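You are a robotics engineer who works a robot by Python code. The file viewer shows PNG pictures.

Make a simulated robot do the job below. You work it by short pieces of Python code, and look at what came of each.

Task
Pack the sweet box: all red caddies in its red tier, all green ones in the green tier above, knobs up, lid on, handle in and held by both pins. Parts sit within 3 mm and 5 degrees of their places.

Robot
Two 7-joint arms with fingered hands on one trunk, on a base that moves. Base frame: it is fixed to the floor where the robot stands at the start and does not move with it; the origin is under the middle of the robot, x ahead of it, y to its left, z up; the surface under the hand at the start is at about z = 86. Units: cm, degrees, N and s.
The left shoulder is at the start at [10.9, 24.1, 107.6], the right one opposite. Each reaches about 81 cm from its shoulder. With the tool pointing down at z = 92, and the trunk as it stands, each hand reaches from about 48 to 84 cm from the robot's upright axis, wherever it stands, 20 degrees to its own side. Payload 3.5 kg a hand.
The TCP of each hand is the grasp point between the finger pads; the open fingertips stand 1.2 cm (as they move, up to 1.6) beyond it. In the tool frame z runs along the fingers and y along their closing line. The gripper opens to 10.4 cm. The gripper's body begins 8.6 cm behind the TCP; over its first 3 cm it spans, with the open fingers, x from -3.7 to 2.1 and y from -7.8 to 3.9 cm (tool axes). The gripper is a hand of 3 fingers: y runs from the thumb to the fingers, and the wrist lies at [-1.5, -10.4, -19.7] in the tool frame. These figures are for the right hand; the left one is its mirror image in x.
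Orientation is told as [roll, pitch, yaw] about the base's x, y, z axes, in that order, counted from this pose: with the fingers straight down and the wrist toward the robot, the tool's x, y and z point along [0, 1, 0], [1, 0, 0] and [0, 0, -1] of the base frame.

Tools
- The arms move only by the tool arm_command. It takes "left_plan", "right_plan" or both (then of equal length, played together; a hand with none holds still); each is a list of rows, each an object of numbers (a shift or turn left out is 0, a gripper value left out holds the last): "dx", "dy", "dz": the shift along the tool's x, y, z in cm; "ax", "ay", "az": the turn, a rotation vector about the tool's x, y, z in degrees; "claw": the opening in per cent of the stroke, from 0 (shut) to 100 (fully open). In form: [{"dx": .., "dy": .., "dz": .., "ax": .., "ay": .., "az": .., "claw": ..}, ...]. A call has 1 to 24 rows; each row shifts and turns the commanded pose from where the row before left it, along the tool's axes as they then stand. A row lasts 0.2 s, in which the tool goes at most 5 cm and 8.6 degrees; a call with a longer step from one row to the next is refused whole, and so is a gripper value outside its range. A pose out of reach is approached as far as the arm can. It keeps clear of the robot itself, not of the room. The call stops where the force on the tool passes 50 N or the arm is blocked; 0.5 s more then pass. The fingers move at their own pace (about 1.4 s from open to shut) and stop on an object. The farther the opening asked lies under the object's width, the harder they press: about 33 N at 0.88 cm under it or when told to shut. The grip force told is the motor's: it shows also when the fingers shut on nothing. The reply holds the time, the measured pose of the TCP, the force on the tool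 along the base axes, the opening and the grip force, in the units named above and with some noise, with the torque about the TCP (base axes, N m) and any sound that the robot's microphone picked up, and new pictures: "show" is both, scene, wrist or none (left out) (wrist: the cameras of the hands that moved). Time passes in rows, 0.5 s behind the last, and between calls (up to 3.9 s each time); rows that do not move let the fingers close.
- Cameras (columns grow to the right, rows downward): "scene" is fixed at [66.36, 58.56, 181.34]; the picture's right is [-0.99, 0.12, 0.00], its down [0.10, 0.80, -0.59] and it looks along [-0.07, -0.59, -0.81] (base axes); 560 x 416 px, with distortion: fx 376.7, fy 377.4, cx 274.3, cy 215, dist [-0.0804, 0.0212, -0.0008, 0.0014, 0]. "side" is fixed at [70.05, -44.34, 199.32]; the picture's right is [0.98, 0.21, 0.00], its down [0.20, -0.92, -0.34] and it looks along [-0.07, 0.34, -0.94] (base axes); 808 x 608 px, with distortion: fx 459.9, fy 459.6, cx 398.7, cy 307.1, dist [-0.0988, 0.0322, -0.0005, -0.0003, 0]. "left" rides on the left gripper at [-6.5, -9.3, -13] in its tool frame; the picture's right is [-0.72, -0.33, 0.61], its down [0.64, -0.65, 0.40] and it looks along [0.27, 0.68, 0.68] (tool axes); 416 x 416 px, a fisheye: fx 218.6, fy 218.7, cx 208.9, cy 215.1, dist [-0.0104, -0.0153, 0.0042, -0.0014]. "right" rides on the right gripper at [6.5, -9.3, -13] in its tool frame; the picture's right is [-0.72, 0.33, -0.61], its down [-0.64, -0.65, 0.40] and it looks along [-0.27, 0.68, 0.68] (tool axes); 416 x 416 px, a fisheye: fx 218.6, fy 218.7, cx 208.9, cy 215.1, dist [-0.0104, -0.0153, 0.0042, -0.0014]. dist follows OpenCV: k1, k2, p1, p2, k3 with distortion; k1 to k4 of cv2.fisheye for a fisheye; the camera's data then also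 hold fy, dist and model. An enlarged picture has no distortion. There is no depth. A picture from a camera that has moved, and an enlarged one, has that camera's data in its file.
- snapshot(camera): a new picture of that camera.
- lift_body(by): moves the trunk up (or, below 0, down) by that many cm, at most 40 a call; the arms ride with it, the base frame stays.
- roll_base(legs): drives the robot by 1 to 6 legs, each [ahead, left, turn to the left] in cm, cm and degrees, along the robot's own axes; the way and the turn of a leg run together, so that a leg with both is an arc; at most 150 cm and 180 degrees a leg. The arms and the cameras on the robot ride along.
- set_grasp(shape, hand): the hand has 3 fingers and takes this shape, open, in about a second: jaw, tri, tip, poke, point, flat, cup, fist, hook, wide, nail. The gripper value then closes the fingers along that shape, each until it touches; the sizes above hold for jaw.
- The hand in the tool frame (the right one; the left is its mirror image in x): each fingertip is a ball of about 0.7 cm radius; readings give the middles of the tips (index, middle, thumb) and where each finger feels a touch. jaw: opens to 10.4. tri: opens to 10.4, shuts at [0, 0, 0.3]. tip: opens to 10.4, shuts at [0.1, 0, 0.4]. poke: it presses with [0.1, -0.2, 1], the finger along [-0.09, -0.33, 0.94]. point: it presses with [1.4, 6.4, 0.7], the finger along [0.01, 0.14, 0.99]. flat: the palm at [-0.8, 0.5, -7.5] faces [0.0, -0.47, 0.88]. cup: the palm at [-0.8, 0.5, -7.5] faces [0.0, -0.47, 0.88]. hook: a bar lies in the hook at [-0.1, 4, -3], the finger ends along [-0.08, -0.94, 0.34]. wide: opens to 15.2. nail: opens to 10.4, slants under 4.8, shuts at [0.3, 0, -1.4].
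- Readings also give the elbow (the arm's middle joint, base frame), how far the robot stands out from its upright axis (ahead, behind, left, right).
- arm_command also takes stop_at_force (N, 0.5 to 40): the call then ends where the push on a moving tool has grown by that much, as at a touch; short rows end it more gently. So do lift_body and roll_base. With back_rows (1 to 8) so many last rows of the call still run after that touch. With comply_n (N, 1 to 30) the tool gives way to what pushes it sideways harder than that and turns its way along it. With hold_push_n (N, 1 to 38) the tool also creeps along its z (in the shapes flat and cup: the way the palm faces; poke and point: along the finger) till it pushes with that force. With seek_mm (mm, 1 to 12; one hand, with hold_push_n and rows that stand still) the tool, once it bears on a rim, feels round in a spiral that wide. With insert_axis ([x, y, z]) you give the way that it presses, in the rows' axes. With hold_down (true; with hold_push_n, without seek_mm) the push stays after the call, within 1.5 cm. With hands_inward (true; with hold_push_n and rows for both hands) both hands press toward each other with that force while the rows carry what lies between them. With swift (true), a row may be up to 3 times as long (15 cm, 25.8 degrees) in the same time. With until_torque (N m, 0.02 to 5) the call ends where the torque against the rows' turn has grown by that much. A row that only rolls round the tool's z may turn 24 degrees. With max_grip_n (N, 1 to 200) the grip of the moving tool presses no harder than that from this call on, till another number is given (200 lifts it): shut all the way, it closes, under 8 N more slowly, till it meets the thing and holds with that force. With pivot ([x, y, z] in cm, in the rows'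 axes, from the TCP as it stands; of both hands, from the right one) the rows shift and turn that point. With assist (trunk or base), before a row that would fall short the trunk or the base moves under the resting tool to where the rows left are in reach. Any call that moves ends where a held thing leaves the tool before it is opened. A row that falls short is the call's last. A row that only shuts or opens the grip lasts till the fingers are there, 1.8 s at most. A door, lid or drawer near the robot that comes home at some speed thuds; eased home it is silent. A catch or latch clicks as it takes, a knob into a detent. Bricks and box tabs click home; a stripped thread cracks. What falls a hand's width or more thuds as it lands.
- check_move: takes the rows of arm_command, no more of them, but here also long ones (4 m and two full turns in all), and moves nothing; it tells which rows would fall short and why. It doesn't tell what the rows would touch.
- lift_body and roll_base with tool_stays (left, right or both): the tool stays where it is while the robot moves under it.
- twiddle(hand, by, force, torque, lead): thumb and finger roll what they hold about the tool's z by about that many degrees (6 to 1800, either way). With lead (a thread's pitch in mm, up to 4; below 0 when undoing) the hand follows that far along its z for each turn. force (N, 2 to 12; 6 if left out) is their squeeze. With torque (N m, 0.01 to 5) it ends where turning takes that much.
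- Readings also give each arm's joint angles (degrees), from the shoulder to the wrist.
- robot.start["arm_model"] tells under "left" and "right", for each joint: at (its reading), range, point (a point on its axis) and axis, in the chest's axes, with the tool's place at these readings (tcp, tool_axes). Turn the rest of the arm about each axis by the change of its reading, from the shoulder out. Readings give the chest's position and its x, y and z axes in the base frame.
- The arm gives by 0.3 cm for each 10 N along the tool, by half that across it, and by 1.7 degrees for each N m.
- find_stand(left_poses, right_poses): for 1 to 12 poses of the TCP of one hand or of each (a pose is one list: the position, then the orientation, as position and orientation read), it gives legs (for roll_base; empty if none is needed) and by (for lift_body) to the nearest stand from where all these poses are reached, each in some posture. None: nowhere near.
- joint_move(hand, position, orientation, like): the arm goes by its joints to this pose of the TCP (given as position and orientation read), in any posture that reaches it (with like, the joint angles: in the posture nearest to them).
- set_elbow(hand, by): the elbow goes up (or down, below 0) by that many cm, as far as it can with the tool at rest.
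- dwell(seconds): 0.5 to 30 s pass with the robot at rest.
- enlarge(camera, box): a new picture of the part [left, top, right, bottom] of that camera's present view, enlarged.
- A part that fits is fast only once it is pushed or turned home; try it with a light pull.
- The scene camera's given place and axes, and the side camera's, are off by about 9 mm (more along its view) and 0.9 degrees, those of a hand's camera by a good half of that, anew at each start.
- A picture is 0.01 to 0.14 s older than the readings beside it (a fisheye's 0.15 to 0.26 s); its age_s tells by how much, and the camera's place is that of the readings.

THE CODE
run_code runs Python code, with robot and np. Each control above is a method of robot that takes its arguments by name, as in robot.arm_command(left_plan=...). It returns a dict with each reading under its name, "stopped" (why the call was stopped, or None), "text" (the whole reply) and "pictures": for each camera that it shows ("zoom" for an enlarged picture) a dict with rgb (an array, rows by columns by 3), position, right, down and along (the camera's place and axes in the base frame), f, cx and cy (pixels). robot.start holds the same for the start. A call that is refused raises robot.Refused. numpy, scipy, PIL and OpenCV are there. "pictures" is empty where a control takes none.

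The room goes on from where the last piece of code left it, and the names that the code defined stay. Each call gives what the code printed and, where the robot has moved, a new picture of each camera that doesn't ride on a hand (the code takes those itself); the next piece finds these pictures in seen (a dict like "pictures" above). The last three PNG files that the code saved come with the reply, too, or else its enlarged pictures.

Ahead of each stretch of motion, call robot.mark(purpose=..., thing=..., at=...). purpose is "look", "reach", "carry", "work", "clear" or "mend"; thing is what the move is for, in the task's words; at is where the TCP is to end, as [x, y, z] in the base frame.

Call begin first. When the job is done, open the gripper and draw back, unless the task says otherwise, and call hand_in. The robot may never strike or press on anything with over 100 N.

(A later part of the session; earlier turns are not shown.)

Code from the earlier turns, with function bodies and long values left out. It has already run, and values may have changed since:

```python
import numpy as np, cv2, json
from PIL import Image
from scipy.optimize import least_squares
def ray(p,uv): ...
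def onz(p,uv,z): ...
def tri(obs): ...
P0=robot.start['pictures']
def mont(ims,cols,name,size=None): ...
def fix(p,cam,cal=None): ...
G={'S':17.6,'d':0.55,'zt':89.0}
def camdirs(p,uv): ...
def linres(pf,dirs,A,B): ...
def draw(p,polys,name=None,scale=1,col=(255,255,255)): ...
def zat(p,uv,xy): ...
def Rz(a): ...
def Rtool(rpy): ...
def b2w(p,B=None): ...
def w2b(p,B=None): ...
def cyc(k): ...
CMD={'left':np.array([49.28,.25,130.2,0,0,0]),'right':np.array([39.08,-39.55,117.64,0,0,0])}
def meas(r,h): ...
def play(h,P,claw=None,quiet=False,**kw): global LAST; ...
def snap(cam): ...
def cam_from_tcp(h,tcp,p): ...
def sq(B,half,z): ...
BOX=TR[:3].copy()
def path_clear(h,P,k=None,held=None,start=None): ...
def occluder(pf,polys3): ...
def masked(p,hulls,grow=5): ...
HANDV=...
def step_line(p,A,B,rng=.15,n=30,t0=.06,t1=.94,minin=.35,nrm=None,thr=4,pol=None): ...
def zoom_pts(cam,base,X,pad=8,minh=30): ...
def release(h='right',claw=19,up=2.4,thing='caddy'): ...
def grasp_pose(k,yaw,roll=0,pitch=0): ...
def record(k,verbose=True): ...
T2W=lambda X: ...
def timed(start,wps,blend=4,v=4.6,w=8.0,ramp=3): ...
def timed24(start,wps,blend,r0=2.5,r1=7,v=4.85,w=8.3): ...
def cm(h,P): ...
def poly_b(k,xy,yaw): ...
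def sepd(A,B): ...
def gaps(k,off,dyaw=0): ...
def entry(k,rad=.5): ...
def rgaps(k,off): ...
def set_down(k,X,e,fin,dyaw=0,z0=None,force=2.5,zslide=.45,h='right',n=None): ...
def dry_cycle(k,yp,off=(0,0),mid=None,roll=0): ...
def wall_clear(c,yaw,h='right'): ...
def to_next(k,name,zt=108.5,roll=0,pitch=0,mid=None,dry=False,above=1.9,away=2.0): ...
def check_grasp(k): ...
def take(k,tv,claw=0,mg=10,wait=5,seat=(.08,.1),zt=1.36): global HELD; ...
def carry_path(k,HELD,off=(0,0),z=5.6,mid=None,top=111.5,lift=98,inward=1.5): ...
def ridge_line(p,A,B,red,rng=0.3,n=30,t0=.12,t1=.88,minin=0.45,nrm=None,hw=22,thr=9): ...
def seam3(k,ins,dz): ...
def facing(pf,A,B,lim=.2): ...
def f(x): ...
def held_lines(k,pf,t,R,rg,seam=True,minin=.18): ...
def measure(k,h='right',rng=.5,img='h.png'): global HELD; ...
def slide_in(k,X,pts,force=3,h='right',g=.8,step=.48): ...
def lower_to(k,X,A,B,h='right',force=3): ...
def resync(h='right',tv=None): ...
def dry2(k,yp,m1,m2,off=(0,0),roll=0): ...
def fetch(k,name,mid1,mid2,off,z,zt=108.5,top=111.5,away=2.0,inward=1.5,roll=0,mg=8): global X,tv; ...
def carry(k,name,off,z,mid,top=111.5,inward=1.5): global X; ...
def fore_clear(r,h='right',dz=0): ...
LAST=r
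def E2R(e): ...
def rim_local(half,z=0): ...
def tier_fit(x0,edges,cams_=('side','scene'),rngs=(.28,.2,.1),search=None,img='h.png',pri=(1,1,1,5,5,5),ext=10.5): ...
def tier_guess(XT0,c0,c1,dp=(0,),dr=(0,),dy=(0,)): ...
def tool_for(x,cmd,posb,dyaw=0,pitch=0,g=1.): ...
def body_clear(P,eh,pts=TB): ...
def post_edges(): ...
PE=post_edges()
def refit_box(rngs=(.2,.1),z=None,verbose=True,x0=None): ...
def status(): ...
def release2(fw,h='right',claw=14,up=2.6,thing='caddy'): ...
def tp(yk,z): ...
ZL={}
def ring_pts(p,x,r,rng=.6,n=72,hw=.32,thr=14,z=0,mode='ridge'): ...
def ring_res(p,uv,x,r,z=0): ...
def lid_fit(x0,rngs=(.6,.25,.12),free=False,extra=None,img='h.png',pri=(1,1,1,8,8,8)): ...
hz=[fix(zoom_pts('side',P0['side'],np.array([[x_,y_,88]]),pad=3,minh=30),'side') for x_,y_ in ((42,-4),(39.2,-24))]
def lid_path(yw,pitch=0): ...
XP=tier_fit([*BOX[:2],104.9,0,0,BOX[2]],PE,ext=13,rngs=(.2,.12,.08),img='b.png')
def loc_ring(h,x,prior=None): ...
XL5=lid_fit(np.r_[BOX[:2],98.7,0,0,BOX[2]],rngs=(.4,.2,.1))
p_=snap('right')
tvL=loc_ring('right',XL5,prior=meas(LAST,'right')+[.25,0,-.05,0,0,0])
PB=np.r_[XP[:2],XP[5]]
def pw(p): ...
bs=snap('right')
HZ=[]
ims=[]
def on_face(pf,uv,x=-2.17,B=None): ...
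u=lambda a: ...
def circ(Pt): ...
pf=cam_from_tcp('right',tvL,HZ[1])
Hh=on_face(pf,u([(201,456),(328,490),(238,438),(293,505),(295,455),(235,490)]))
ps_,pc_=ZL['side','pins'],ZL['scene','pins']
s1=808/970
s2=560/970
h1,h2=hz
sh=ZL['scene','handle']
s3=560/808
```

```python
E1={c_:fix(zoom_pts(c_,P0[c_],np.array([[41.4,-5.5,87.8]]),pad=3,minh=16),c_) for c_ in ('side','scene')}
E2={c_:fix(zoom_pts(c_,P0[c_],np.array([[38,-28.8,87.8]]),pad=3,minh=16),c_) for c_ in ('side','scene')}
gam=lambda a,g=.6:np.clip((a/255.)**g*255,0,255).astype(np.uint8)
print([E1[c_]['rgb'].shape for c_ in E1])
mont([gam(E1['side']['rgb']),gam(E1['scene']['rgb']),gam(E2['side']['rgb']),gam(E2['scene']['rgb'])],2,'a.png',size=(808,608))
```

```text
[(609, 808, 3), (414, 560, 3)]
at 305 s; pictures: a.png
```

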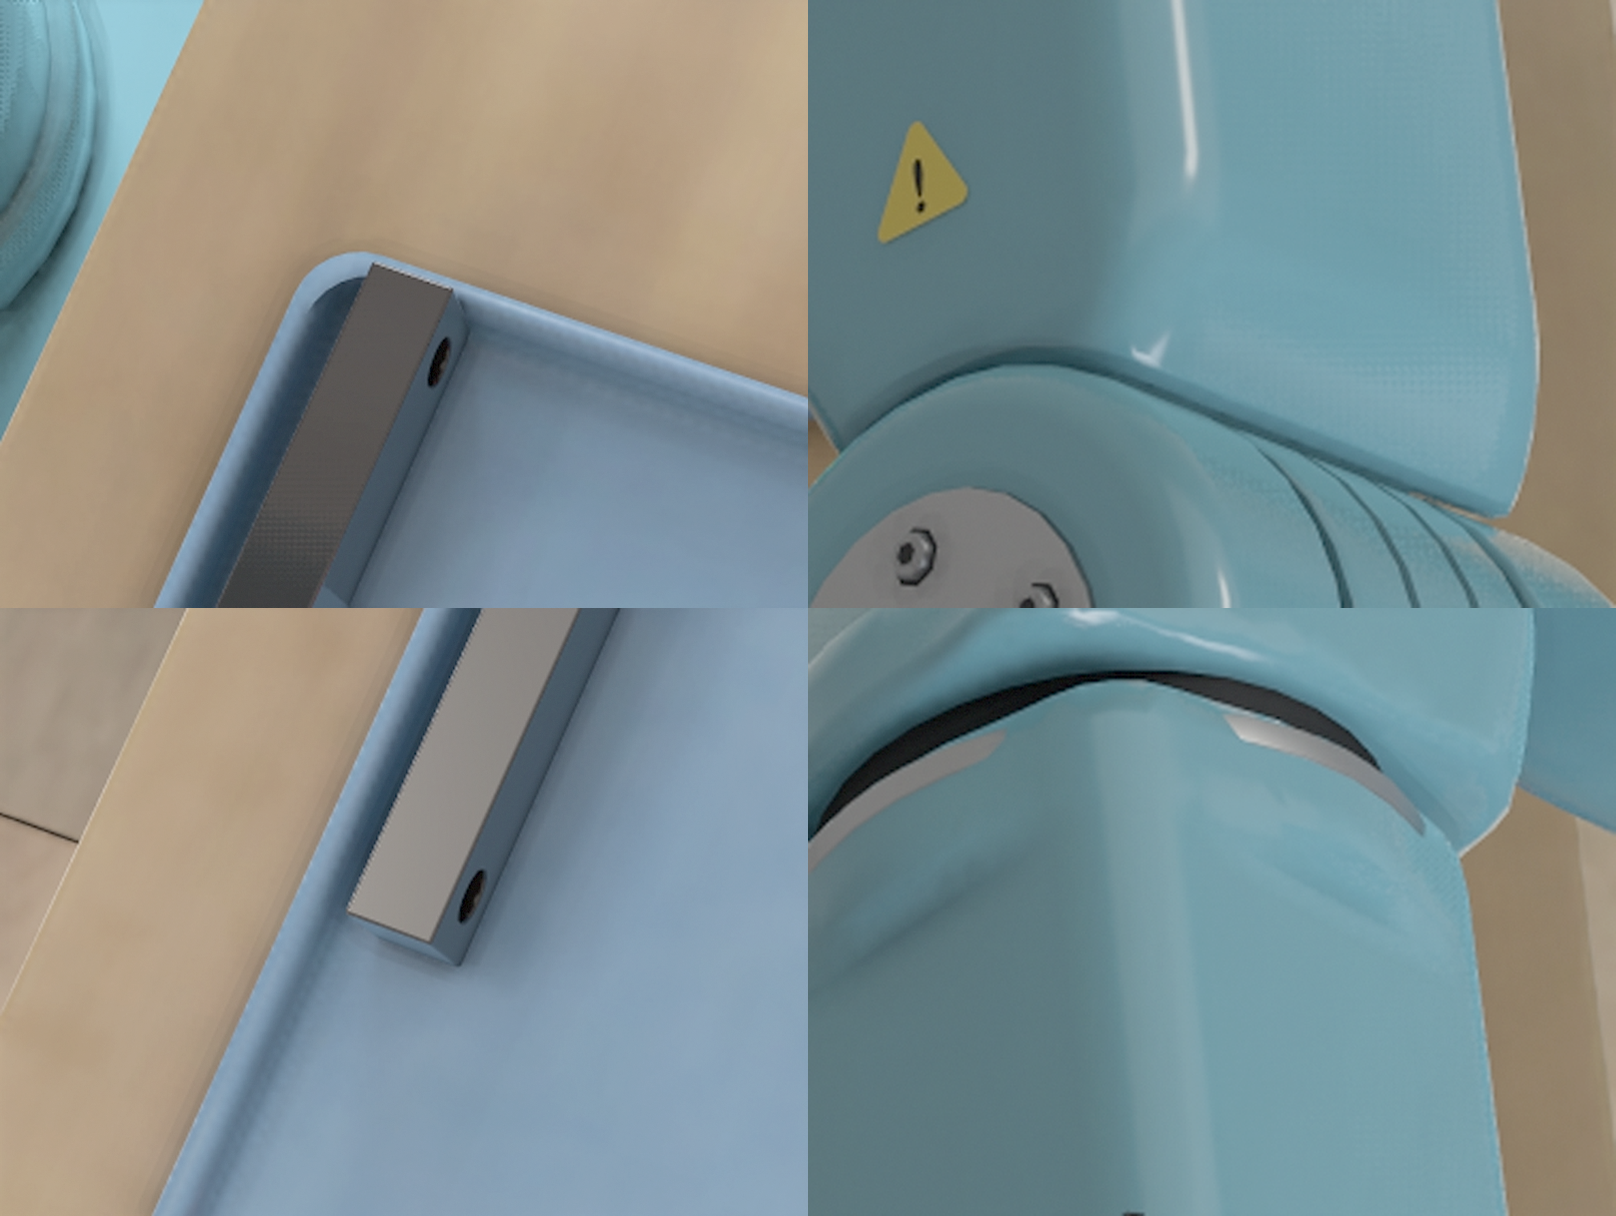

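```python
p2=E2['side']; p1=E1['side']
for zb in (86.3,86.45,86.59):
    Bc=onz(p2,(459,966-608),zb)[0]; print(zb,Bc,zat(p2,(431,943-608),Bc[:2]))
for zt in (88.3,88.6,88.8):
    a=onz(p1,[(373,263),(453,290)],zt); b_=onz(p2,[(347,911-608),(431,943-608)],zt)
    d=a.mean(0)-b_.mean(0); print(zt,'centre',(a.mean(0)+b_.mean(0))/2,'len',np.linalg.norm(d),'w',np.linalg.norm(a[0]-a[1]),np.linalg.norm(b_[0]-b_[1]),'yaw',np.degrees(np.arctan2(d[1],d[0]))-90)
    B_=np.r_[((a.mean(0)+b_.mean(0))/2)[:2],np.degrees(np.arctan2(d[1],d[0]))-90]
    print('   holes',on_face(p1,(439,362),.79,B_),on_face(p2,(473,896-608),.79,B_))
print(G)
sh=ZL['scene','handle']; Image.fromarray(gam(sh['rgb'][260:380,230:370])).resize((1120,960),Image.BICUBIC).save('a.png'); print(sh['rgb'].shape)
```

```text
86.3 [ 38.63 -29.37  86.3 ] [ 38.64 -29.36  88.38]
86.45 [ 38.68 -29.39  86.45] [ 38.68 -29.38  88.53]
86.59 [ 38.71 -29.41  86.59] [ 38.72 -29.4   88.67]
88.3 centre [ 39.63 -17.16  88.3 ] len 24.406160284775854 w 1.5644179096778248 1.561589303923118 yaw -8.439305688620436
   holes [[ 0.79 11.15 87.28]] [[  0.79 -11.13  87.2 ]]
88.6 centre [ 39.72 -17.23  88.6 ] len 24.34036164251129 w 1.5602002624449103 1.5573792825689188 yaw -8.439305688620422
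   holes [[ 0.79 11.11 87.59]] [[  0.79 -11.1   87.51]]
88.8 centre [ 39.77 -17.28  88.8 ] len 24.296495881001576 w 1.5573884976229704 1.5545726016661134 yaw -8.43930568862045
   holes [[ 0.79 11.09 87.8 ]] [[  0.79 -11.08  87.72]]
{'S': 18.061605293484817, 'd': 0.42888547711068337, 'zt': 89.08682380778535}
(414, 560, 3)
at 305 s; pictures: a.png
```

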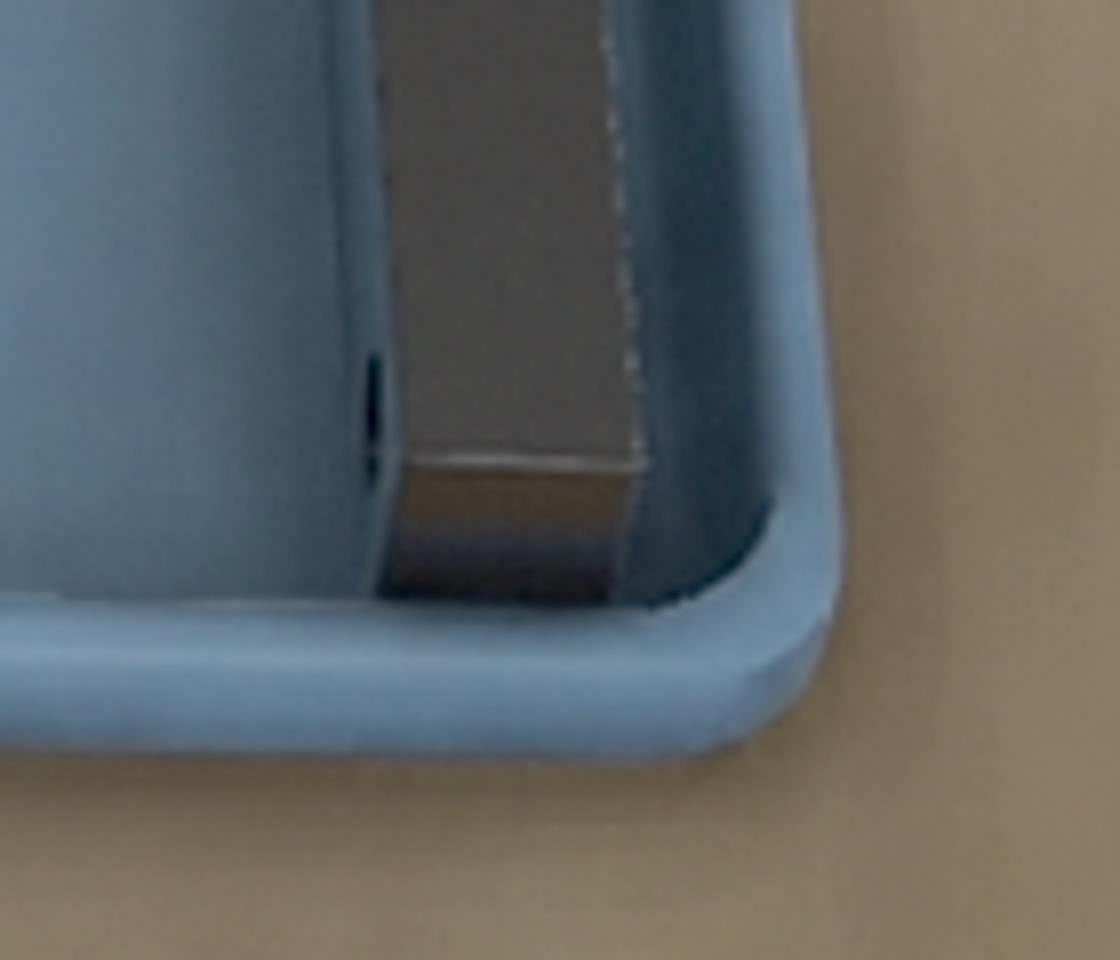

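```python
cr=lambda a,b_:(np.array([a,b_])+.5)/8-.5+[230,260]
print(tri([(p1,(453,290)),(sh,cr(405,457))]),tri([(p1,(373,263)),(sh,cr(648,467))]))
# rim silhouettes (left rim of tray, running along x)
for z_ in (87.0,87.3,87.6,87.9):
    o=onz(p1,[(560,316)],z_)[0]; i_=onz(sh,[cr(200,602),cr(200,752)],z_); print(z_,w2b([o,*i_],[39.7,-17.2,-8.2])[:,1])
sy=[p['rgb'].shape for p in (ps_,pc_)]; print(sy)
f1=np.array([sy[0][1]/970,sy[0][0]/728]); f2=np.array([sy[1][1]/970,sy[1][0]/728]); PINE={}
for nm,(a,b_) in {'Ar':((430,236),(1558-970,433)),'Af':((741,352),(1228-970,425)),'Br':((332,456),(1546-970,287)),'Bf':((647,578),(1224-970,280))}.items():
    PINE[nm]=tri([(ps_,(np.array(a)+.5)*f1-.5),(pc_,(np.array(b_)+.5)*f2-.5)])[0]; print(nm,PINE[nm])
Hp=[39.7,-17.2,88.6,0,0,-8.4]; Hq=[62.2,24.3,104.8,0,0,-5.3]
print(robot.find_stand(right_poses=[Hp,Hq])['text'])
print(robot.find_stand(right_poses=[Hp,Hq,[38,-48.6,88.2,0,0,82],[57,36,104,0,0,85]])['text'])
print(cm('right',np.array([[62,24,112,0,0,0],[55,0,110,0,0,-5],[45,-17,100,0,0,-8],Hp])))
```

```text
(array([42.26, -5.32, 88.64]), [0.02, 0.02]) (array([40.69, -5.08, 88.6 ]), [0.04, 0.04])
87.0 [12.82 12.17 13.38]
87.3 [12.73 12.38 13.59]
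87.6 [12.63 12.59 13.8 ]
87.9 [12.54 12.8  14.01]
[(609, 808, 3), (414, 560, 3)]
Ar [ 36.4  -43.37  87.88]
Af [ 43.98 -44.37  87.96]
Br [ 35.71 -48.31  87.92]
Bf [ 43.27 -49.35  87.93]
legs: [[0.0, 7.5, 0.0]]
by: 10.0
legs: [[0.0, -15.0, 0.0], [0.0, 0.0, 30.0]]
by: 30.0
right hand would fall short: row 3, 4 (row 3: joint 4 at its end (1 is at the shoulder); short by 4.4 cm and 1.0 degrees; the last pose is in reach with the trunk moved by 20.0 cm; with assist the robot looks for a place from which the rows are in reach)
at 305 s; pictures: scene, side
```

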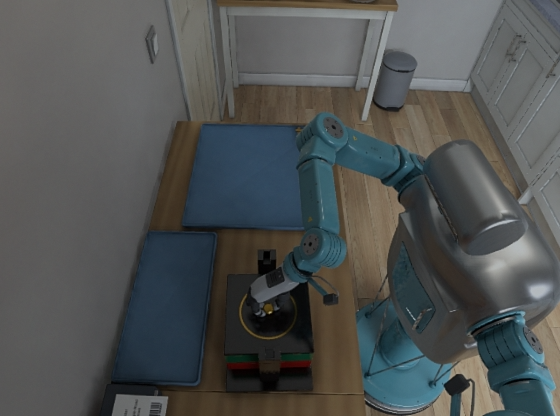

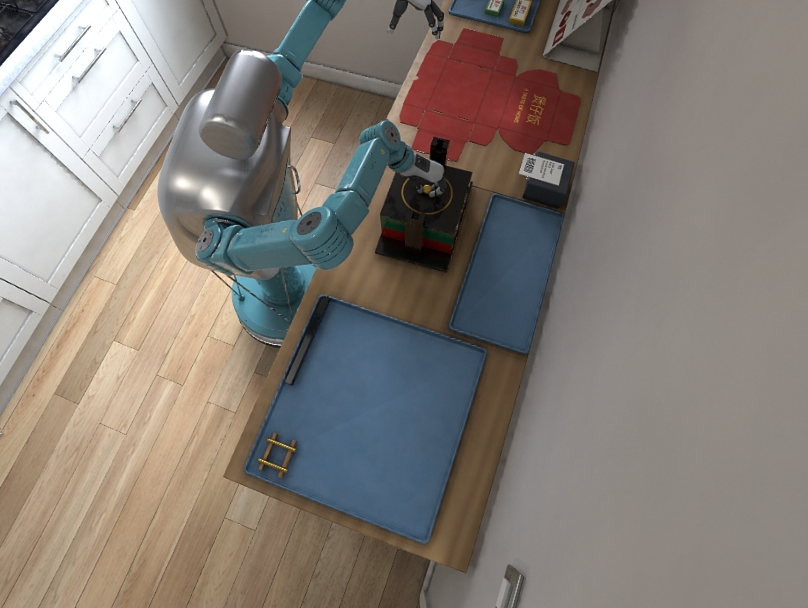

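```python
CMD['right'][:3]+=[.08,.0,-.1]
c=CMD['right'].copy(); robot.mark(purpose='clear',thing='lid',at=[float(c[0]),float(c[1]),float(c[2]+22)])
u_=np.array([0,0,2.2,0,0,0]); r=play('right',[c,c,c+u_*.15,c+u_*.55,c+u_],claw=38)
r=robot.lift_body(by=20); LAST=r; print(r['text'])
```

```text
right t 307.6 stop None | pos [62.01, 24.03, 102.49] [0.8, -1.8, 3.4] err [-0.02 -0.12  0.11  0.   -0.1  -0.1 ] 
   F [-0.7, 0.0, -0.5] T [0.03, -0.01, 0.02] open 3.94 grip 0.1 elbow [45.64, -5.75, 123.24] q [136.7, 10.1, -101.1, 94.1, 82.7, -78.6, 87.1]
    {"right joints allow a turn about the tool's z of": [80.0, -130.0]}
clock: 310.8
left_position: [51.63, 58.64, 137.84]
left_orientation: [-0.1, 0.2, 5.0]
left_force: [0.5, 0.4, -1.1]
left_ft_torque: [0.01, 0.02, -0.02]
left_opening: 10.34
left_grip_force: 0.1
left_shape: jaw
left_fingertips: [[-0.59, 5.69, 0.3], [1.09, 5.85, 0.35], [-0.03, -5.93, 0.17]]
left_joint angles: [105.2, 51.2, -42.3, 85.5, 70.4, -114.4, 23.4]
left_elbow: [27.0, 65.57, 134.2]
right_position: [61.77, 24.1, 122.32]
right_orientation: [0.7, -1.3, 3.5]
right_force: [0.2, 0.2, 0.3]
right_ft_torque: [0.03, 0.0, -0.01]
right_opening: 3.94
right_grip_force: 0.0
right_shape: tri
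right_fingertips: [[0.88, 2.6, 0.43], [-0.79, 2.7, 0.41], [0.01, -2.77, 0.31]]
right_joint angles: [99.9, 5.3, -71.4, 78.6, 54.8, -96.7, 67.5]
right_elbow: [43.67, -3.55, 131.88]
trunk travel left (down, up): [-37.5, 37.9]
robot x, y, heading: [7.31, 17.49, 5.0]
stands out: [61.6, 24.0, 53.7, 30.9]
chest position: [9.63, 17.61, 128.3]
chest axes: [[0.9935, 0.0869, -0.0738], [-0.0871, 0.9962, 0.0], [0.0735, 0.0064, 0.9973]]
at 311 s; pictures: scene, side
```

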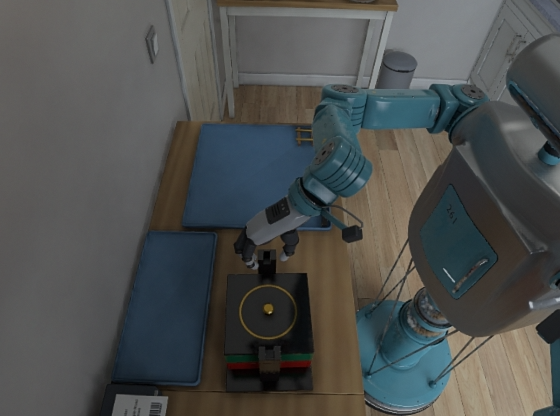

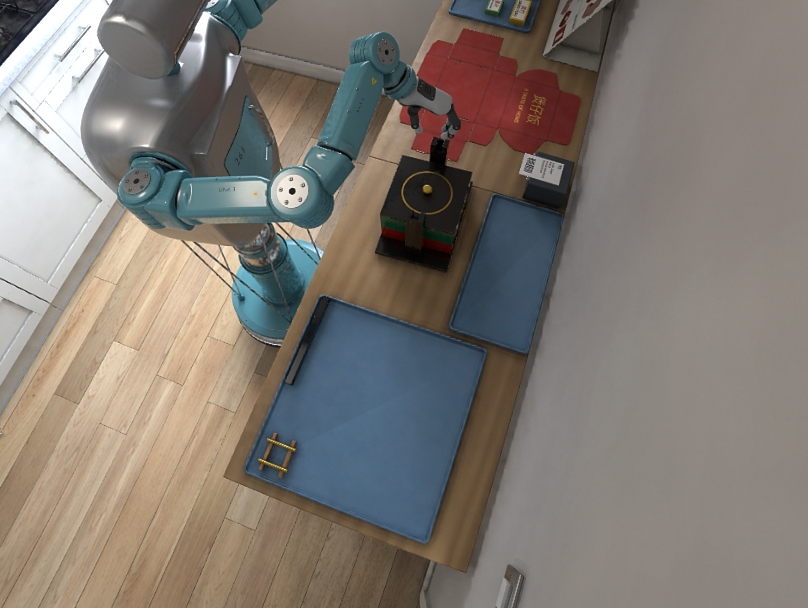

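```python
CMD['right']=np.array([61.9,24.14,122.3,.75,-1.5,3.5]); CMD['left']=meas(LAST,'left')
XL6=lid_fit(XL5,rngs=(.2,.1))
XP=tier_fit([*PB[:2],104.95,0,0,PB[2]],PE,ext=13,rngs=(.2,.12,.08),img='b.png'); PB=np.r_[XP[:2],XP[5]]
hw_,hl_=.78,12.17
HE=[(np.array([sx*hw_,y0,0]),np.array([sx*hw_,y1,0])) for sx in (-1,1) for y0,y1 in ((-hl_,-6),(-6,0),(0,6),(6,hl_))]+[(np.array([-hw_,s*hl_,0]),np.array([hw_,s*hl_,0])) for s in (-1,1)]
XH=tier_fit([39.72,-17.23,88.62,0,0,-8.44],HE,ext=12.5,rngs=(.15,.1),img='a.png',pri=(1,1,.03,.05,.05,5)); print(XH)
c=CMD['right']; R=Rtool([0,0,XH[5]]); gH=np.r_[np.r_[XH[:2],88.47]-[.2,0,.1],0,0,XH[5]]
wps=[[54,2,111,0,0,-2],[gH[0]+1.5,gH[1]+1.5,97,*gH[3:]],gH+[0,0,2.6,0,0,0]]
P=timed24(c,wps,[12,4],r1=5); print(len(P),path_clear('right',P),cm('right',np.r_[P,[gH]]))
```

```text
lid [62.2  24.31 98.82 -0.02 -0.09 -5.44] box [-0.    0.03 98.82] dyaw -0.22 r,h [6.4  9.72] sd [0.01 0.01 0.01 0.09 0.15 0.14] 
   ring n [72, 72] rms [0.006, 0.005] edges [(0, 0, [0.07, -0.09]), (0, 1, [0.01, 0.07]), (0, 2, [-0.07, -0.06]), (0, 3, [0.01, -0.0]), (1, 0, [-0.05, -0.05]), (1, 1, [0.0, 0.01]), (1, 2, [-0.11, 0.05]), (1, 3, [0.0, -0.01])]
  fit: box [  0.02   0.06 104.96] roll,pitch,dyaw [-0.12  0.11 -0.03] sd [0.01 0.01 0.02 0.1  0.68 0.04] n 32 med res 0.02
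  fit: box [-18.69 -43.35  88.58] roll,pitch,dyaw [-0.01  0.   -3.18] sd [0.02 0.02 0.04 0.05 0.05 0.08] n 14 med res 0.017
[ 39.65 -17.19  88.58  -0.01   0.    -8.4 ]
16 (np.float64(10.62), None) right hand would fall short: row 10, 11, 12 (row 10: joint 4 at its end (1 is at the shoulder); short by 1.2 cm and 0.0 degrees; another posture of the arm reaches the last pose; with assist the robot looks for a place from which the rows are in reach)
at 311 s; pictures: scene, side, h.png, b.png, a.png
```

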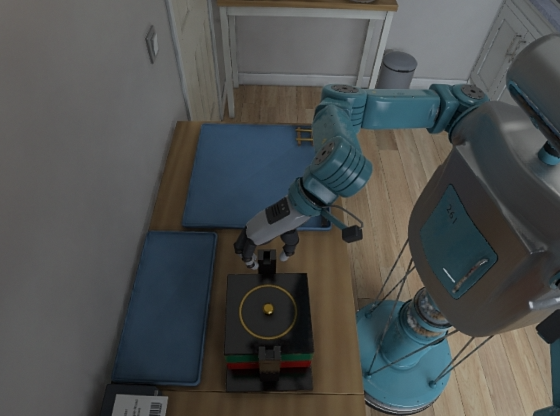

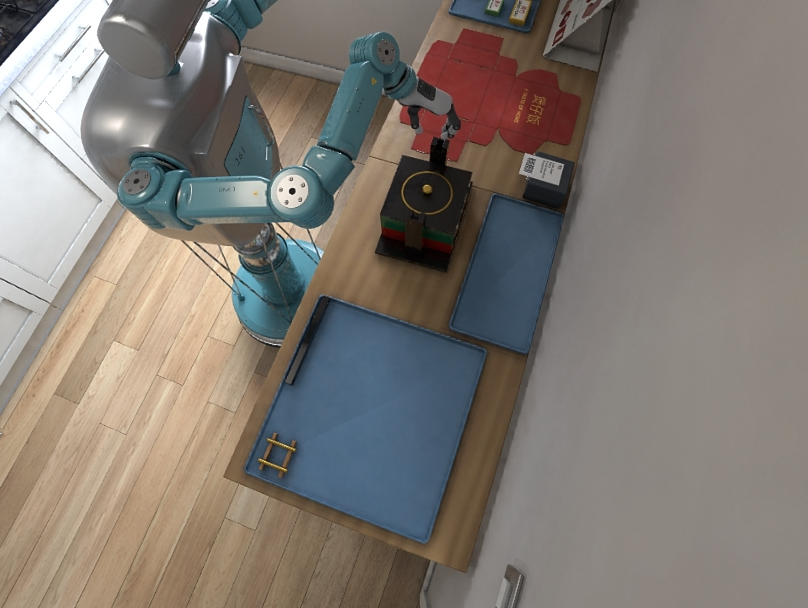

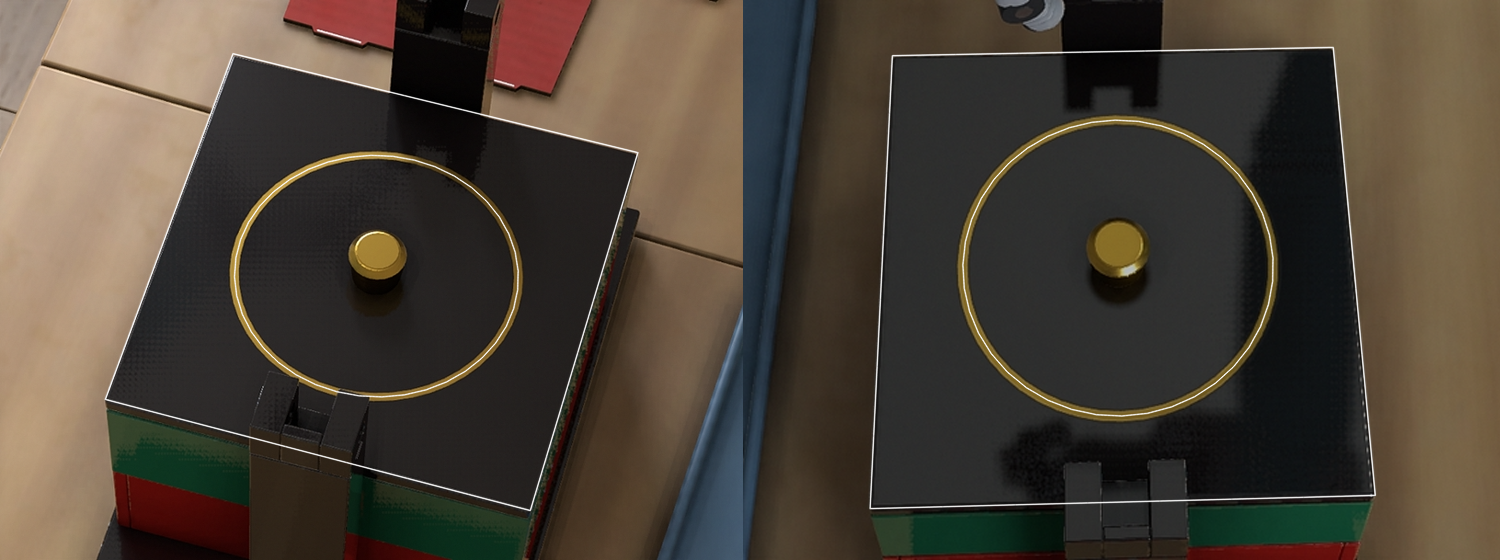

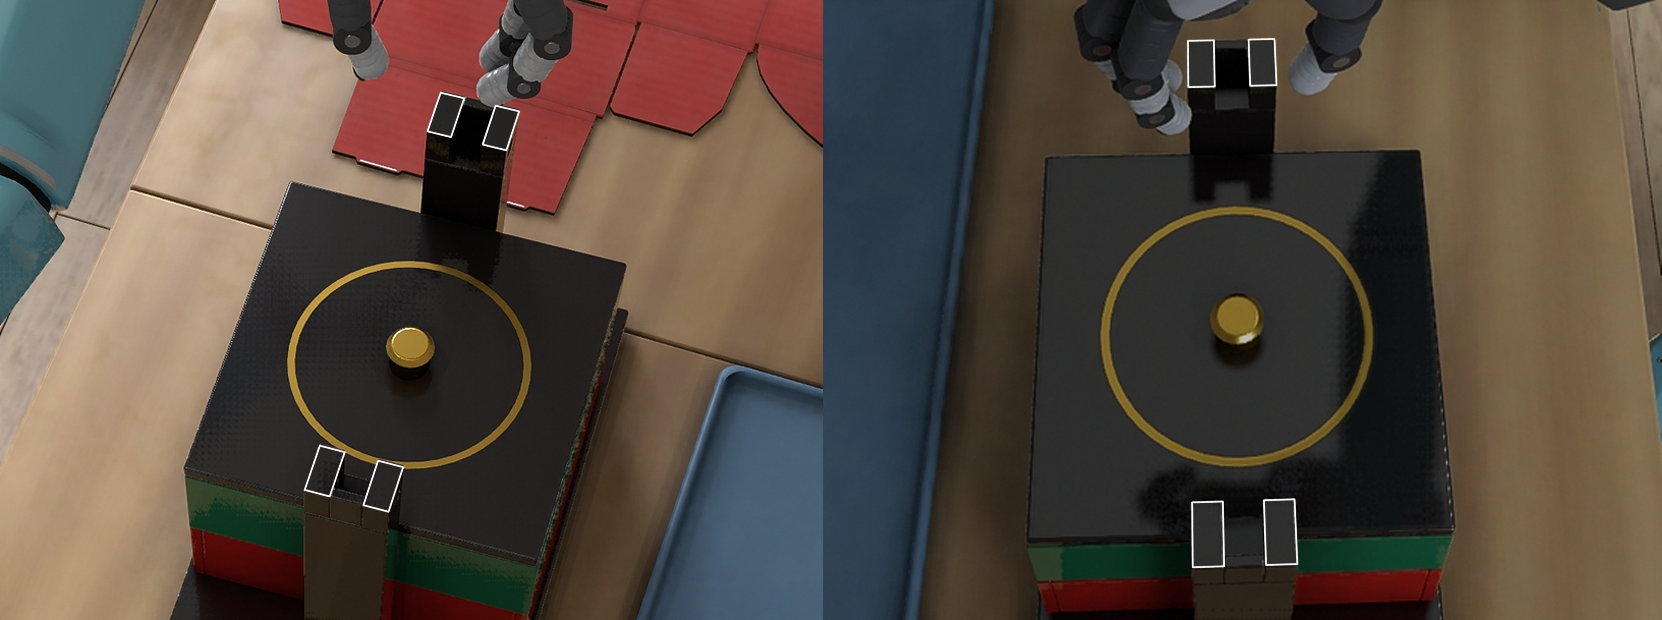

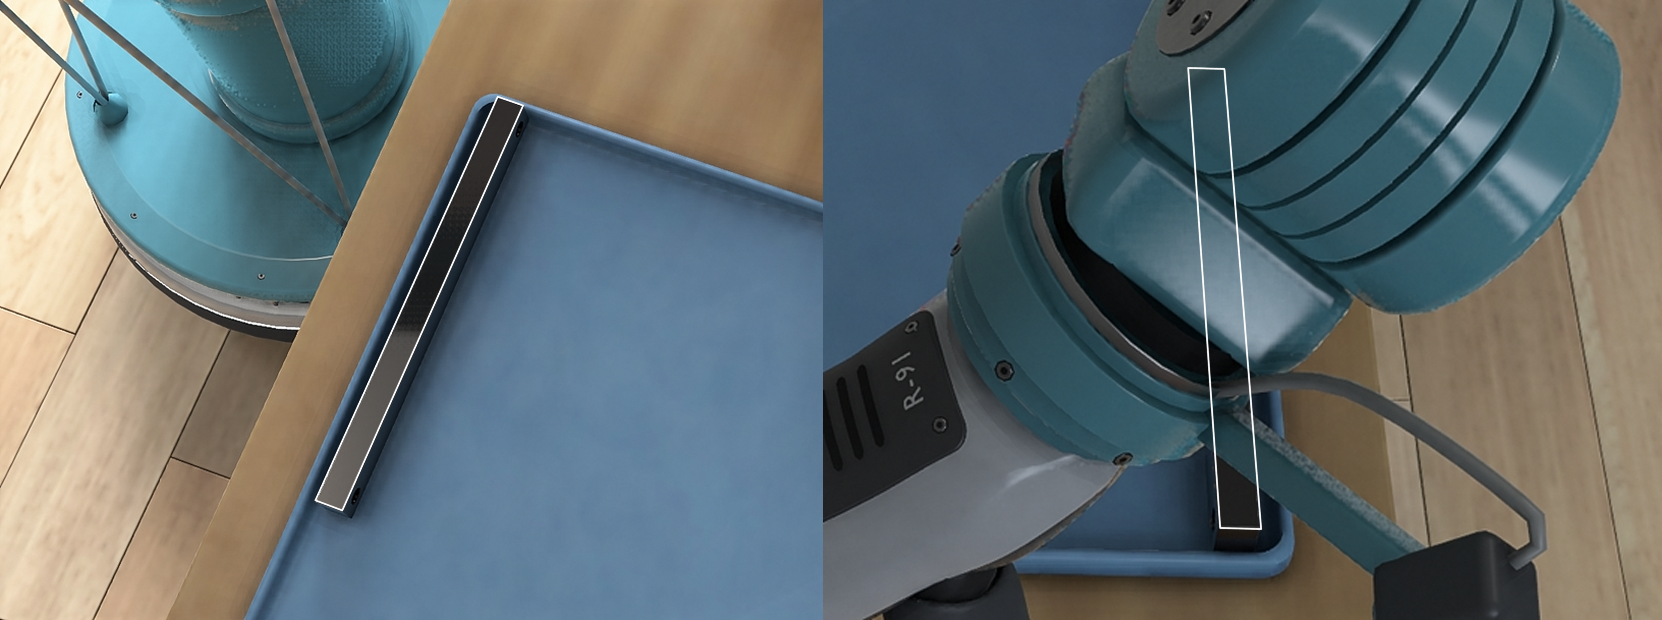

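```python
for wps in ([[56,-1,110,0,0,-2],[gH[0]+3,gH[1]+1,94.5,*gH[3:]],gH+[0,0,2.6,0,0,0]],[[57,-3,108,0,0,-2],[gH[0]+4.5,gH[1]+.5,94,*gH[3:]],gH+[0,0,2.4,0,0,0]]):
    P=timed24(c,wps,[14,4],r1=5); print(len(P),path_clear('right',P),cm('right',np.r_[P,[gH]]))
```

```text
16 (np.float64(10.29), None) every row is in reach
16 (np.float64(9.61), None) every row is in reach
at 311 s; pictures: scene, side
```

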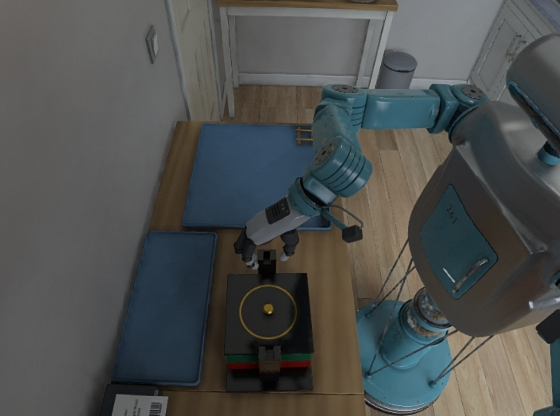

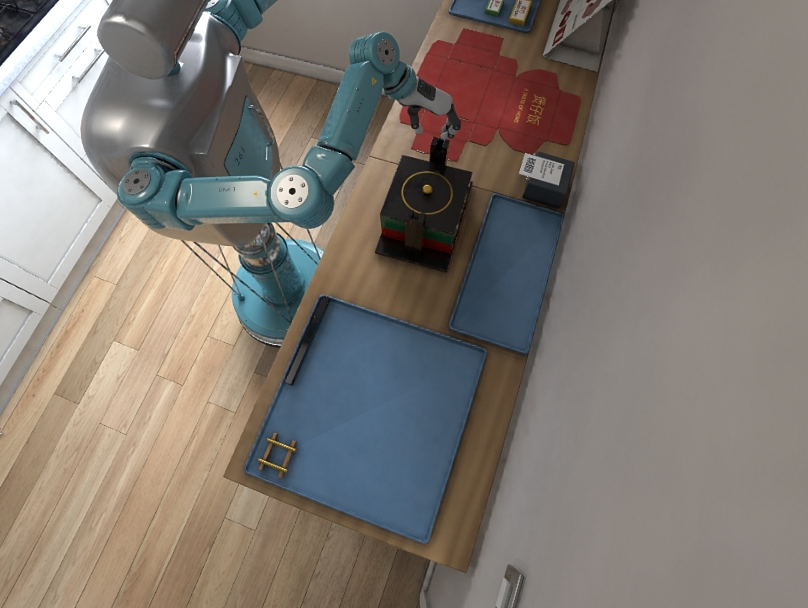

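```python
robot.mark(purpose='reach',thing='handle',at=[float(XH[0]),float(XH[1]),88.47])
r=play('right',P,claw=32); print(r['right_fingertips'],r['chest position'])
def Wd(x,L): return np.array(L,float)@E2R(x[3:6]).T+x[:3]
def jfit(objs,h='right',tcp=None,tpri=(.3,.3,.2,.2,.2,.3),rngs=(.3,.15,.08),cams_=('side','scene'),img='h.png',hand=True,thr=4,show=None,verbose=True):
    """objs: list of (groups, x0, pri); groups: list of edge lists (one zoom each)"""
    tcp=(meas(LAST,h)+np.r_[.25,0,0,0,0,0]) if tcp is None else np.array(tcp,float)
    y0=np.concatenate([tcp]+[np.array(o[1],float) for o in objs]); pri=np.concatenate([tpri]+[o[2] for o in objs]); y=y0.copy(); views=[]; bs=snap(h) if hand else None
    for i,(groups,x0,_) in enumerate(objs):
        for gi,E_ in enumerate(groups):
            pts=Wd(np.array(x0,float),np.concatenate(E_))
            for c_ in cams_: views.append((i,gi,c_,fix(zoom_pts(c_,P0[c_],pts,pad=5,minh=24),c_)))
            if hand:
                z=zoom_pts(h,bs,pts,pad=14)
                if z is not None: views.append((i,gi,h,z))
    def cam(v,y): return cam_from_tcp(h,y[:6],v[3]) if v[2]==h else v[3]
    for rg in rngs:
        ob=[]; occ=[X_@Rtool(y[3:6]).T+y[:3] for X_ in HANDV]
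        for v in views:
            i,gi=v[:2]; x=y[6+6*i:12+6*i]; pf=cam(v,y); pm=masked(pf,occluder(pf,occ))
            for j,e_ in enumerate(objs[i][0][gi]):
                A,B=Wd(x,e_); d=(B-A)/np.linalg.norm(B-A); vw=(A+B)/2-pf['position']; nr=np.cross(d,vw); nr/=np.linalg.norm(nr)
                l=step_line(pm,A,B,rg,n=24,minin=.4,nrm=nr,thr=thr)
                if l is not None: ob.append((v,j,camdirs(pf,l)))
        res=lambda y:[linres(cam(v,y),d,*Wd(y[6+6*v[0]:12+6*v[0]],objs[v[0]][0][v[1]][j])) for v,j,d in ob]
        s=least_squares(lambda y:np.concatenate([np.concatenate(res(y))/.025,(y-y0)/pri]),y,loss='cauchy'); y=s.x
    sd=np.sqrt(np.diag(np.linalg.inv(s.jac.T@s.jac)))
    if verbose:
        print('  tcp',y[:6],'minus cmd',y[:6]-CMD[h],'sd',sd[:6])
        for i in range(len(objs)): print('  obj',i,y[6+6*i:12+6*i],'sd',sd[6+6*i:12+6*i])
        rs=res(y)
        for v in views: print('   ',v[:3],' '.join('%d:%.2f'%(j,r_.mean()) for (v_,j,_),r_ in zip(ob,rs) if v_ is v))
    ims=[]
    for v in (views if show is None else [v for v in views if show(v)]):
        pf=dict(cam(v,y)); pf['rgb']=gam(pf['rgb'],.65); im=draw(pf,[Wd(y[6+6*i:12+6*i],e_) for i,o in enumerate(objs) for E_ in o[0] for e_ in E_],scale=500/pf['rgb'].shape[0],col=(255,255,0)); ims.append(im[:500,(im.shape[1]-500)//2:][:,:500])
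    mont(ims,len(cams_)+hand,img); return [y[6*i:6*i+6] for i in range(len(objs)+1)]
def hgroup(y0,y1,end=None):
    E_=[np.array([[sx*hw_,a,0],[sx*hw_,b_,0]]) for sx in (-1,1) for a,b_ in ((y0,(y0+y1)/2),((y0+y1)/2,y1))]
    return E_+([np.array([[-hw_,end*hl_,0],[hw_,end*hl_,0]])] if end else [])
HG=[hgroup(5,hl_,1),hgroup(-5,5),hgroup(-hl_,-5,-1)]
tv,XH1=jfit([(HG,XH,(.1,.1,.04,.05,.05,.3))])
```

```text
right t 314.4 stop None | pos [39.53, -17.27, 90.74] [0.0, -0.1, -8.5] err [ 0.08 -0.08 -0.03  0.   -0.1  -0.1 ] 
   F [-0.2, -0.4, -0.1] T [0.01, -0.01, 0.03] open 3.33 grip 0.1 elbow [16.93, -36.17, 127.11] q [42.9, 93.6, -89.3, 139.4, 3.7, -53.9, 98.2]
    {"right joints allow a turn about the tool's z of": [90.0, -40.0]}
[[0.83, 2.43, 0.37], [-0.95, 2.3, 0.48], [-0.02, -2.42, 0.32]] [9.64, 17.59, 128.13]
  tcp [ 39.73 -17.1   90.79  -0.06  -0.04  -8.47] minus cmd [ 0.29  0.09  0.02 -0.06 -0.04 -0.07] sd [0.03 0.04 0.04 0.21 0.22 0.16]
  obj 0 [ 39.66 -17.2   88.57  -0.01  -0.    -8.49] sd [0.01 0.01 0.03 0.05 0.05 0.06]
    (0, 0, 'side') 0:-0.03 1:-0.03 2:-0.02 3:0.01 4:0.01
    (0, 0, 'scene') 0:0.05 1:0.04 2:0.01 3:0.01 4:-0.01
    (0, 0, 'right') 0:-0.02 1:-0.04 2:0.01 3:0.01 4:0.00
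    (0, 1, 'side') 0:-0.00 2:-0.00
    (0, 1, 'scene') 1:-0.04 3:0.03
    (0, 1, 'right') 1:0.07 3:0.01
    (0, 2, 'side') 0:0.02 1:0.00 2:0.00 3:-0.03 4:-0.00
    (0, 2, 'scene') 1:-0.03
    (0, 2, 'right') 0:-0.03 2:0.01 4:-0.00
at 314 s; pictures: scene, side, h.png
```

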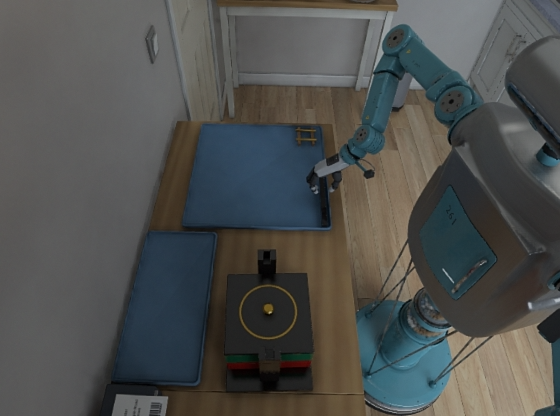

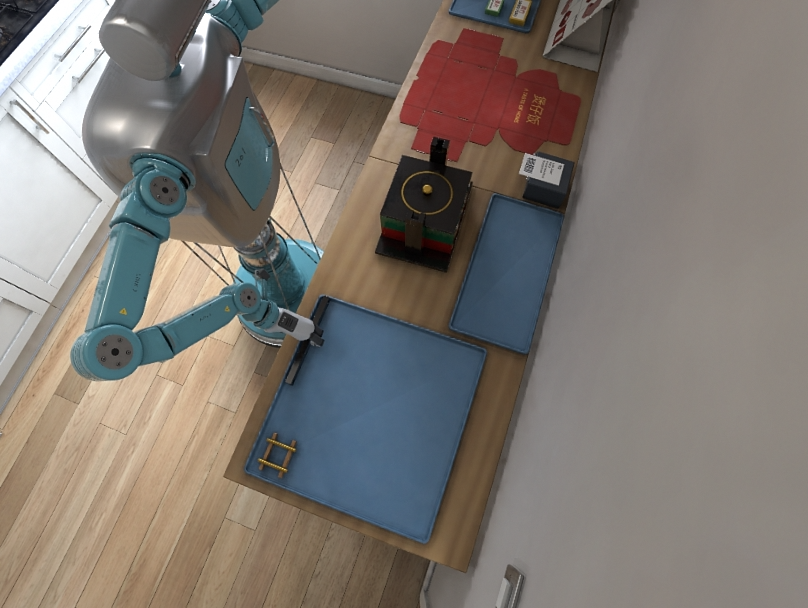

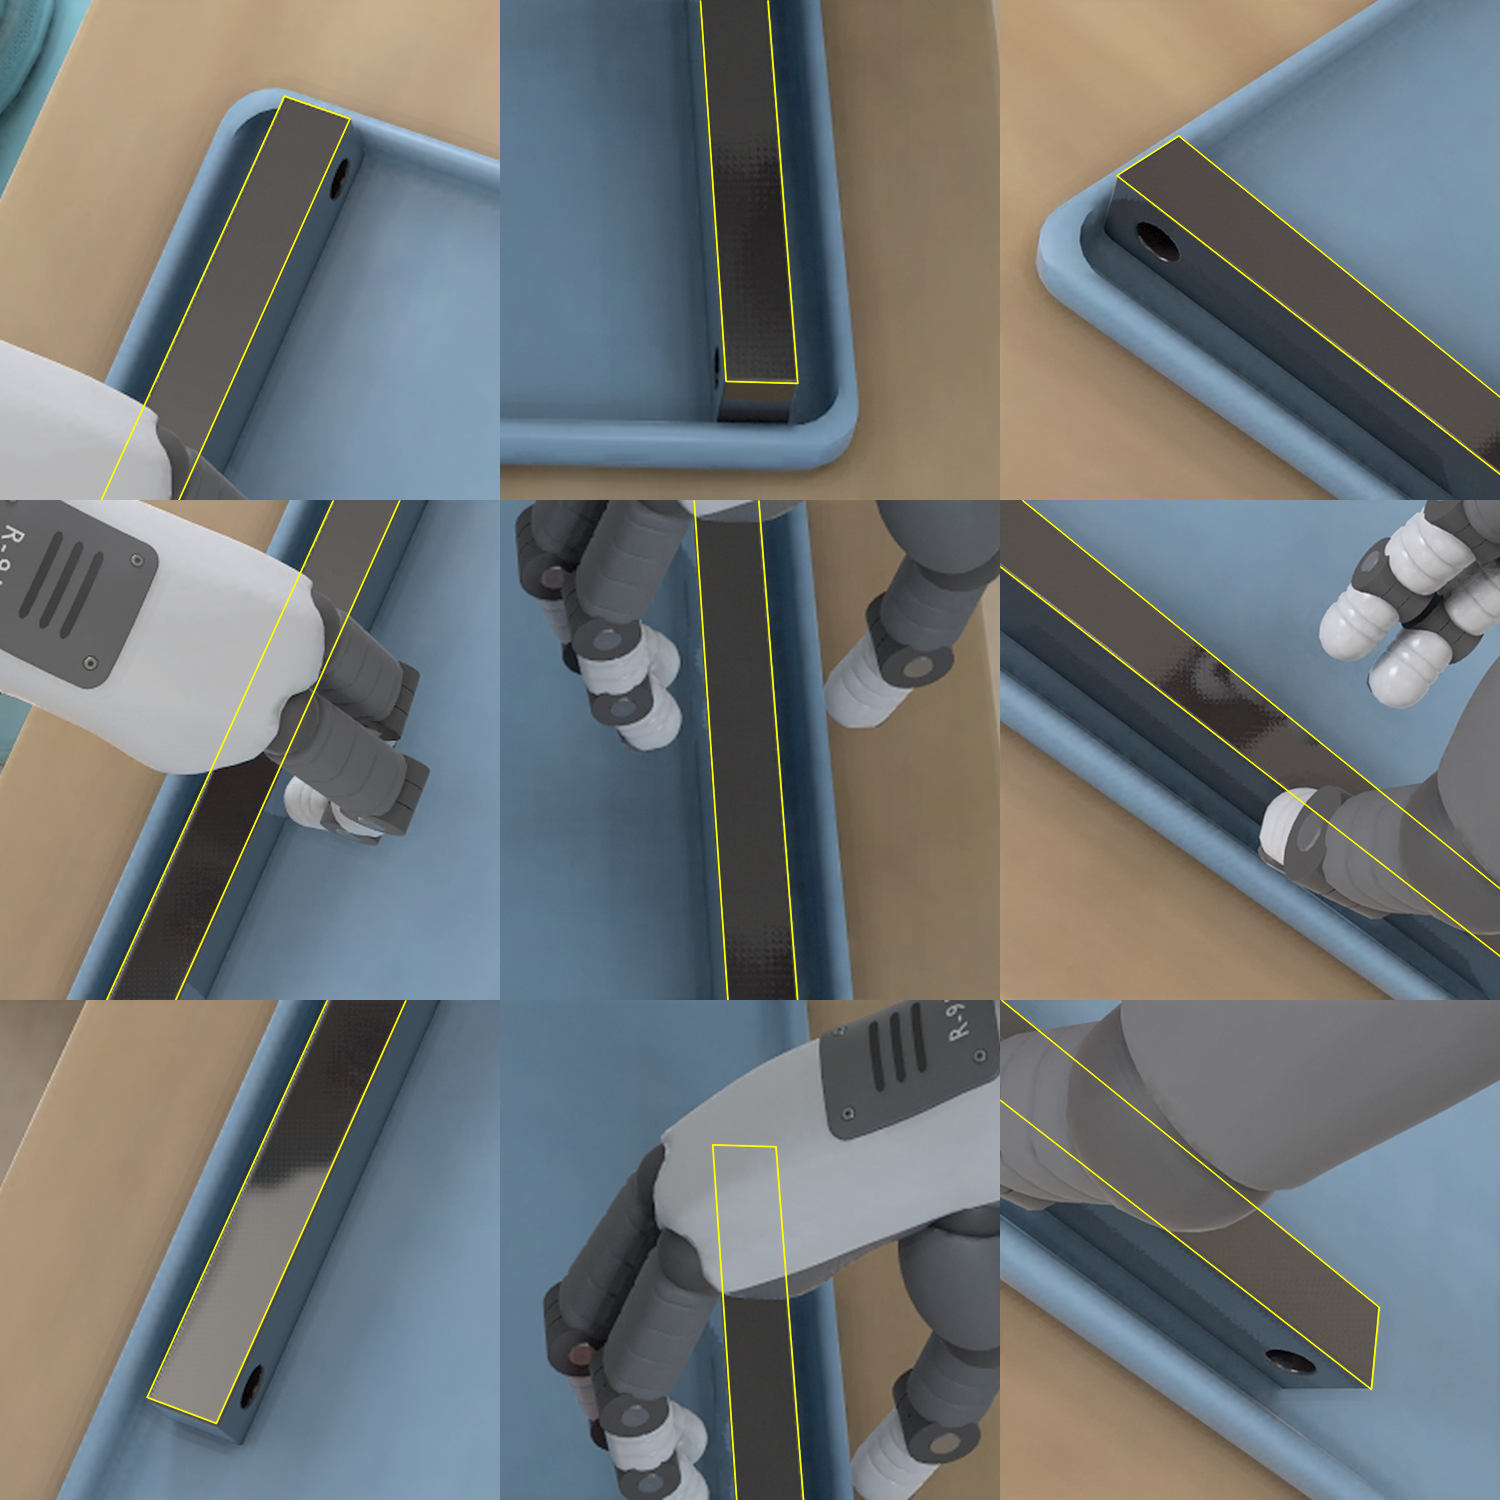

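```python
c=CMD['right'].copy(); g=c.copy(); g[:3]+=np.r_[XH1[:2]+Rtool(c[3:])[:2,1]*.1,88.42]-tv[:3]
r=play('right',[c+(g-c)*.4,c+(g-c)*.85,g,g,g,g,g,g],claw=[None]*3+[0]*5,max_grip_n=16,stop_at_force=7); print(r['right_fingertips'])
tv,XH2=jfit([(HG,XH1,(.3,.1,.1,1,3,1))])
```

```text
right t 318.1 stop None | pos [39.47, -17.62, 88.55] [-0.1, -0.1, -8.5] err [-0.   -0.31  0.15 -0.1  -0.1  -0.1 ] 
   F [1.0, -0.3, 1.3] T [0.0, 0.0, -0.01] open 0.78 grip 15.8 elbow [17.57, -35.99, 125.79] q [41.1, 90.6, -90.8, 135.6, -0.3, -53.1, 101.0]
    {'left_mean force': [0.02, 0.06, 0.06], 'right_mean force': [-0.01, -0.17, 0.27], 'right_touch': [[0.86, 0.25, 0.35], [-0.78, 0.14, 0.41], [-0.03, -1.5, 0.28]], "right joints allow a turn about the tool's z of": [100.0, -40.0]}
[[0.83, 0.55, 0.47], [-0.82, 0.56, 0.32], [0.0, -1.89, 0.32]]
  tcp [ 40.32 -17.44  88.38  -0.16  -0.1   -8.41] minus cmd [ 0.85 -0.13 -0.03 -0.16 -0.1  -0.01] sd [0.03 0.04 0.08 0.21 0.2  0.26]
  obj 0 [ 39.74 -17.21  88.59  -0.01   0.07  -8.77] sd [0.02 0.01 0.06 0.26 0.9  0.09]
    (0, 0, 'side') 2:-0.00 3:-0.00 4:0.02
    (0, 0, 'scene') 2:-0.00 3:0.00 4:0.00
    (0, 0, 'right') 0:-0.01 1:-0.03 2:0.01 3:0.01 4:0.00
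    (0, 1, 'side') 2:0.00
    (0, 1, 'scene') 3:0.01
    (0, 1, 'right') 1:0.07 3:-0.00
    (0, 2, 'side') 2:-0.00 3:-0.00 4:-0.01
    (0, 2, 'scene') 
    (0, 2, 'right') 0:0.00 2:-0.01 4:0.00
at 318 s; pictures: scene, side, h.png
```

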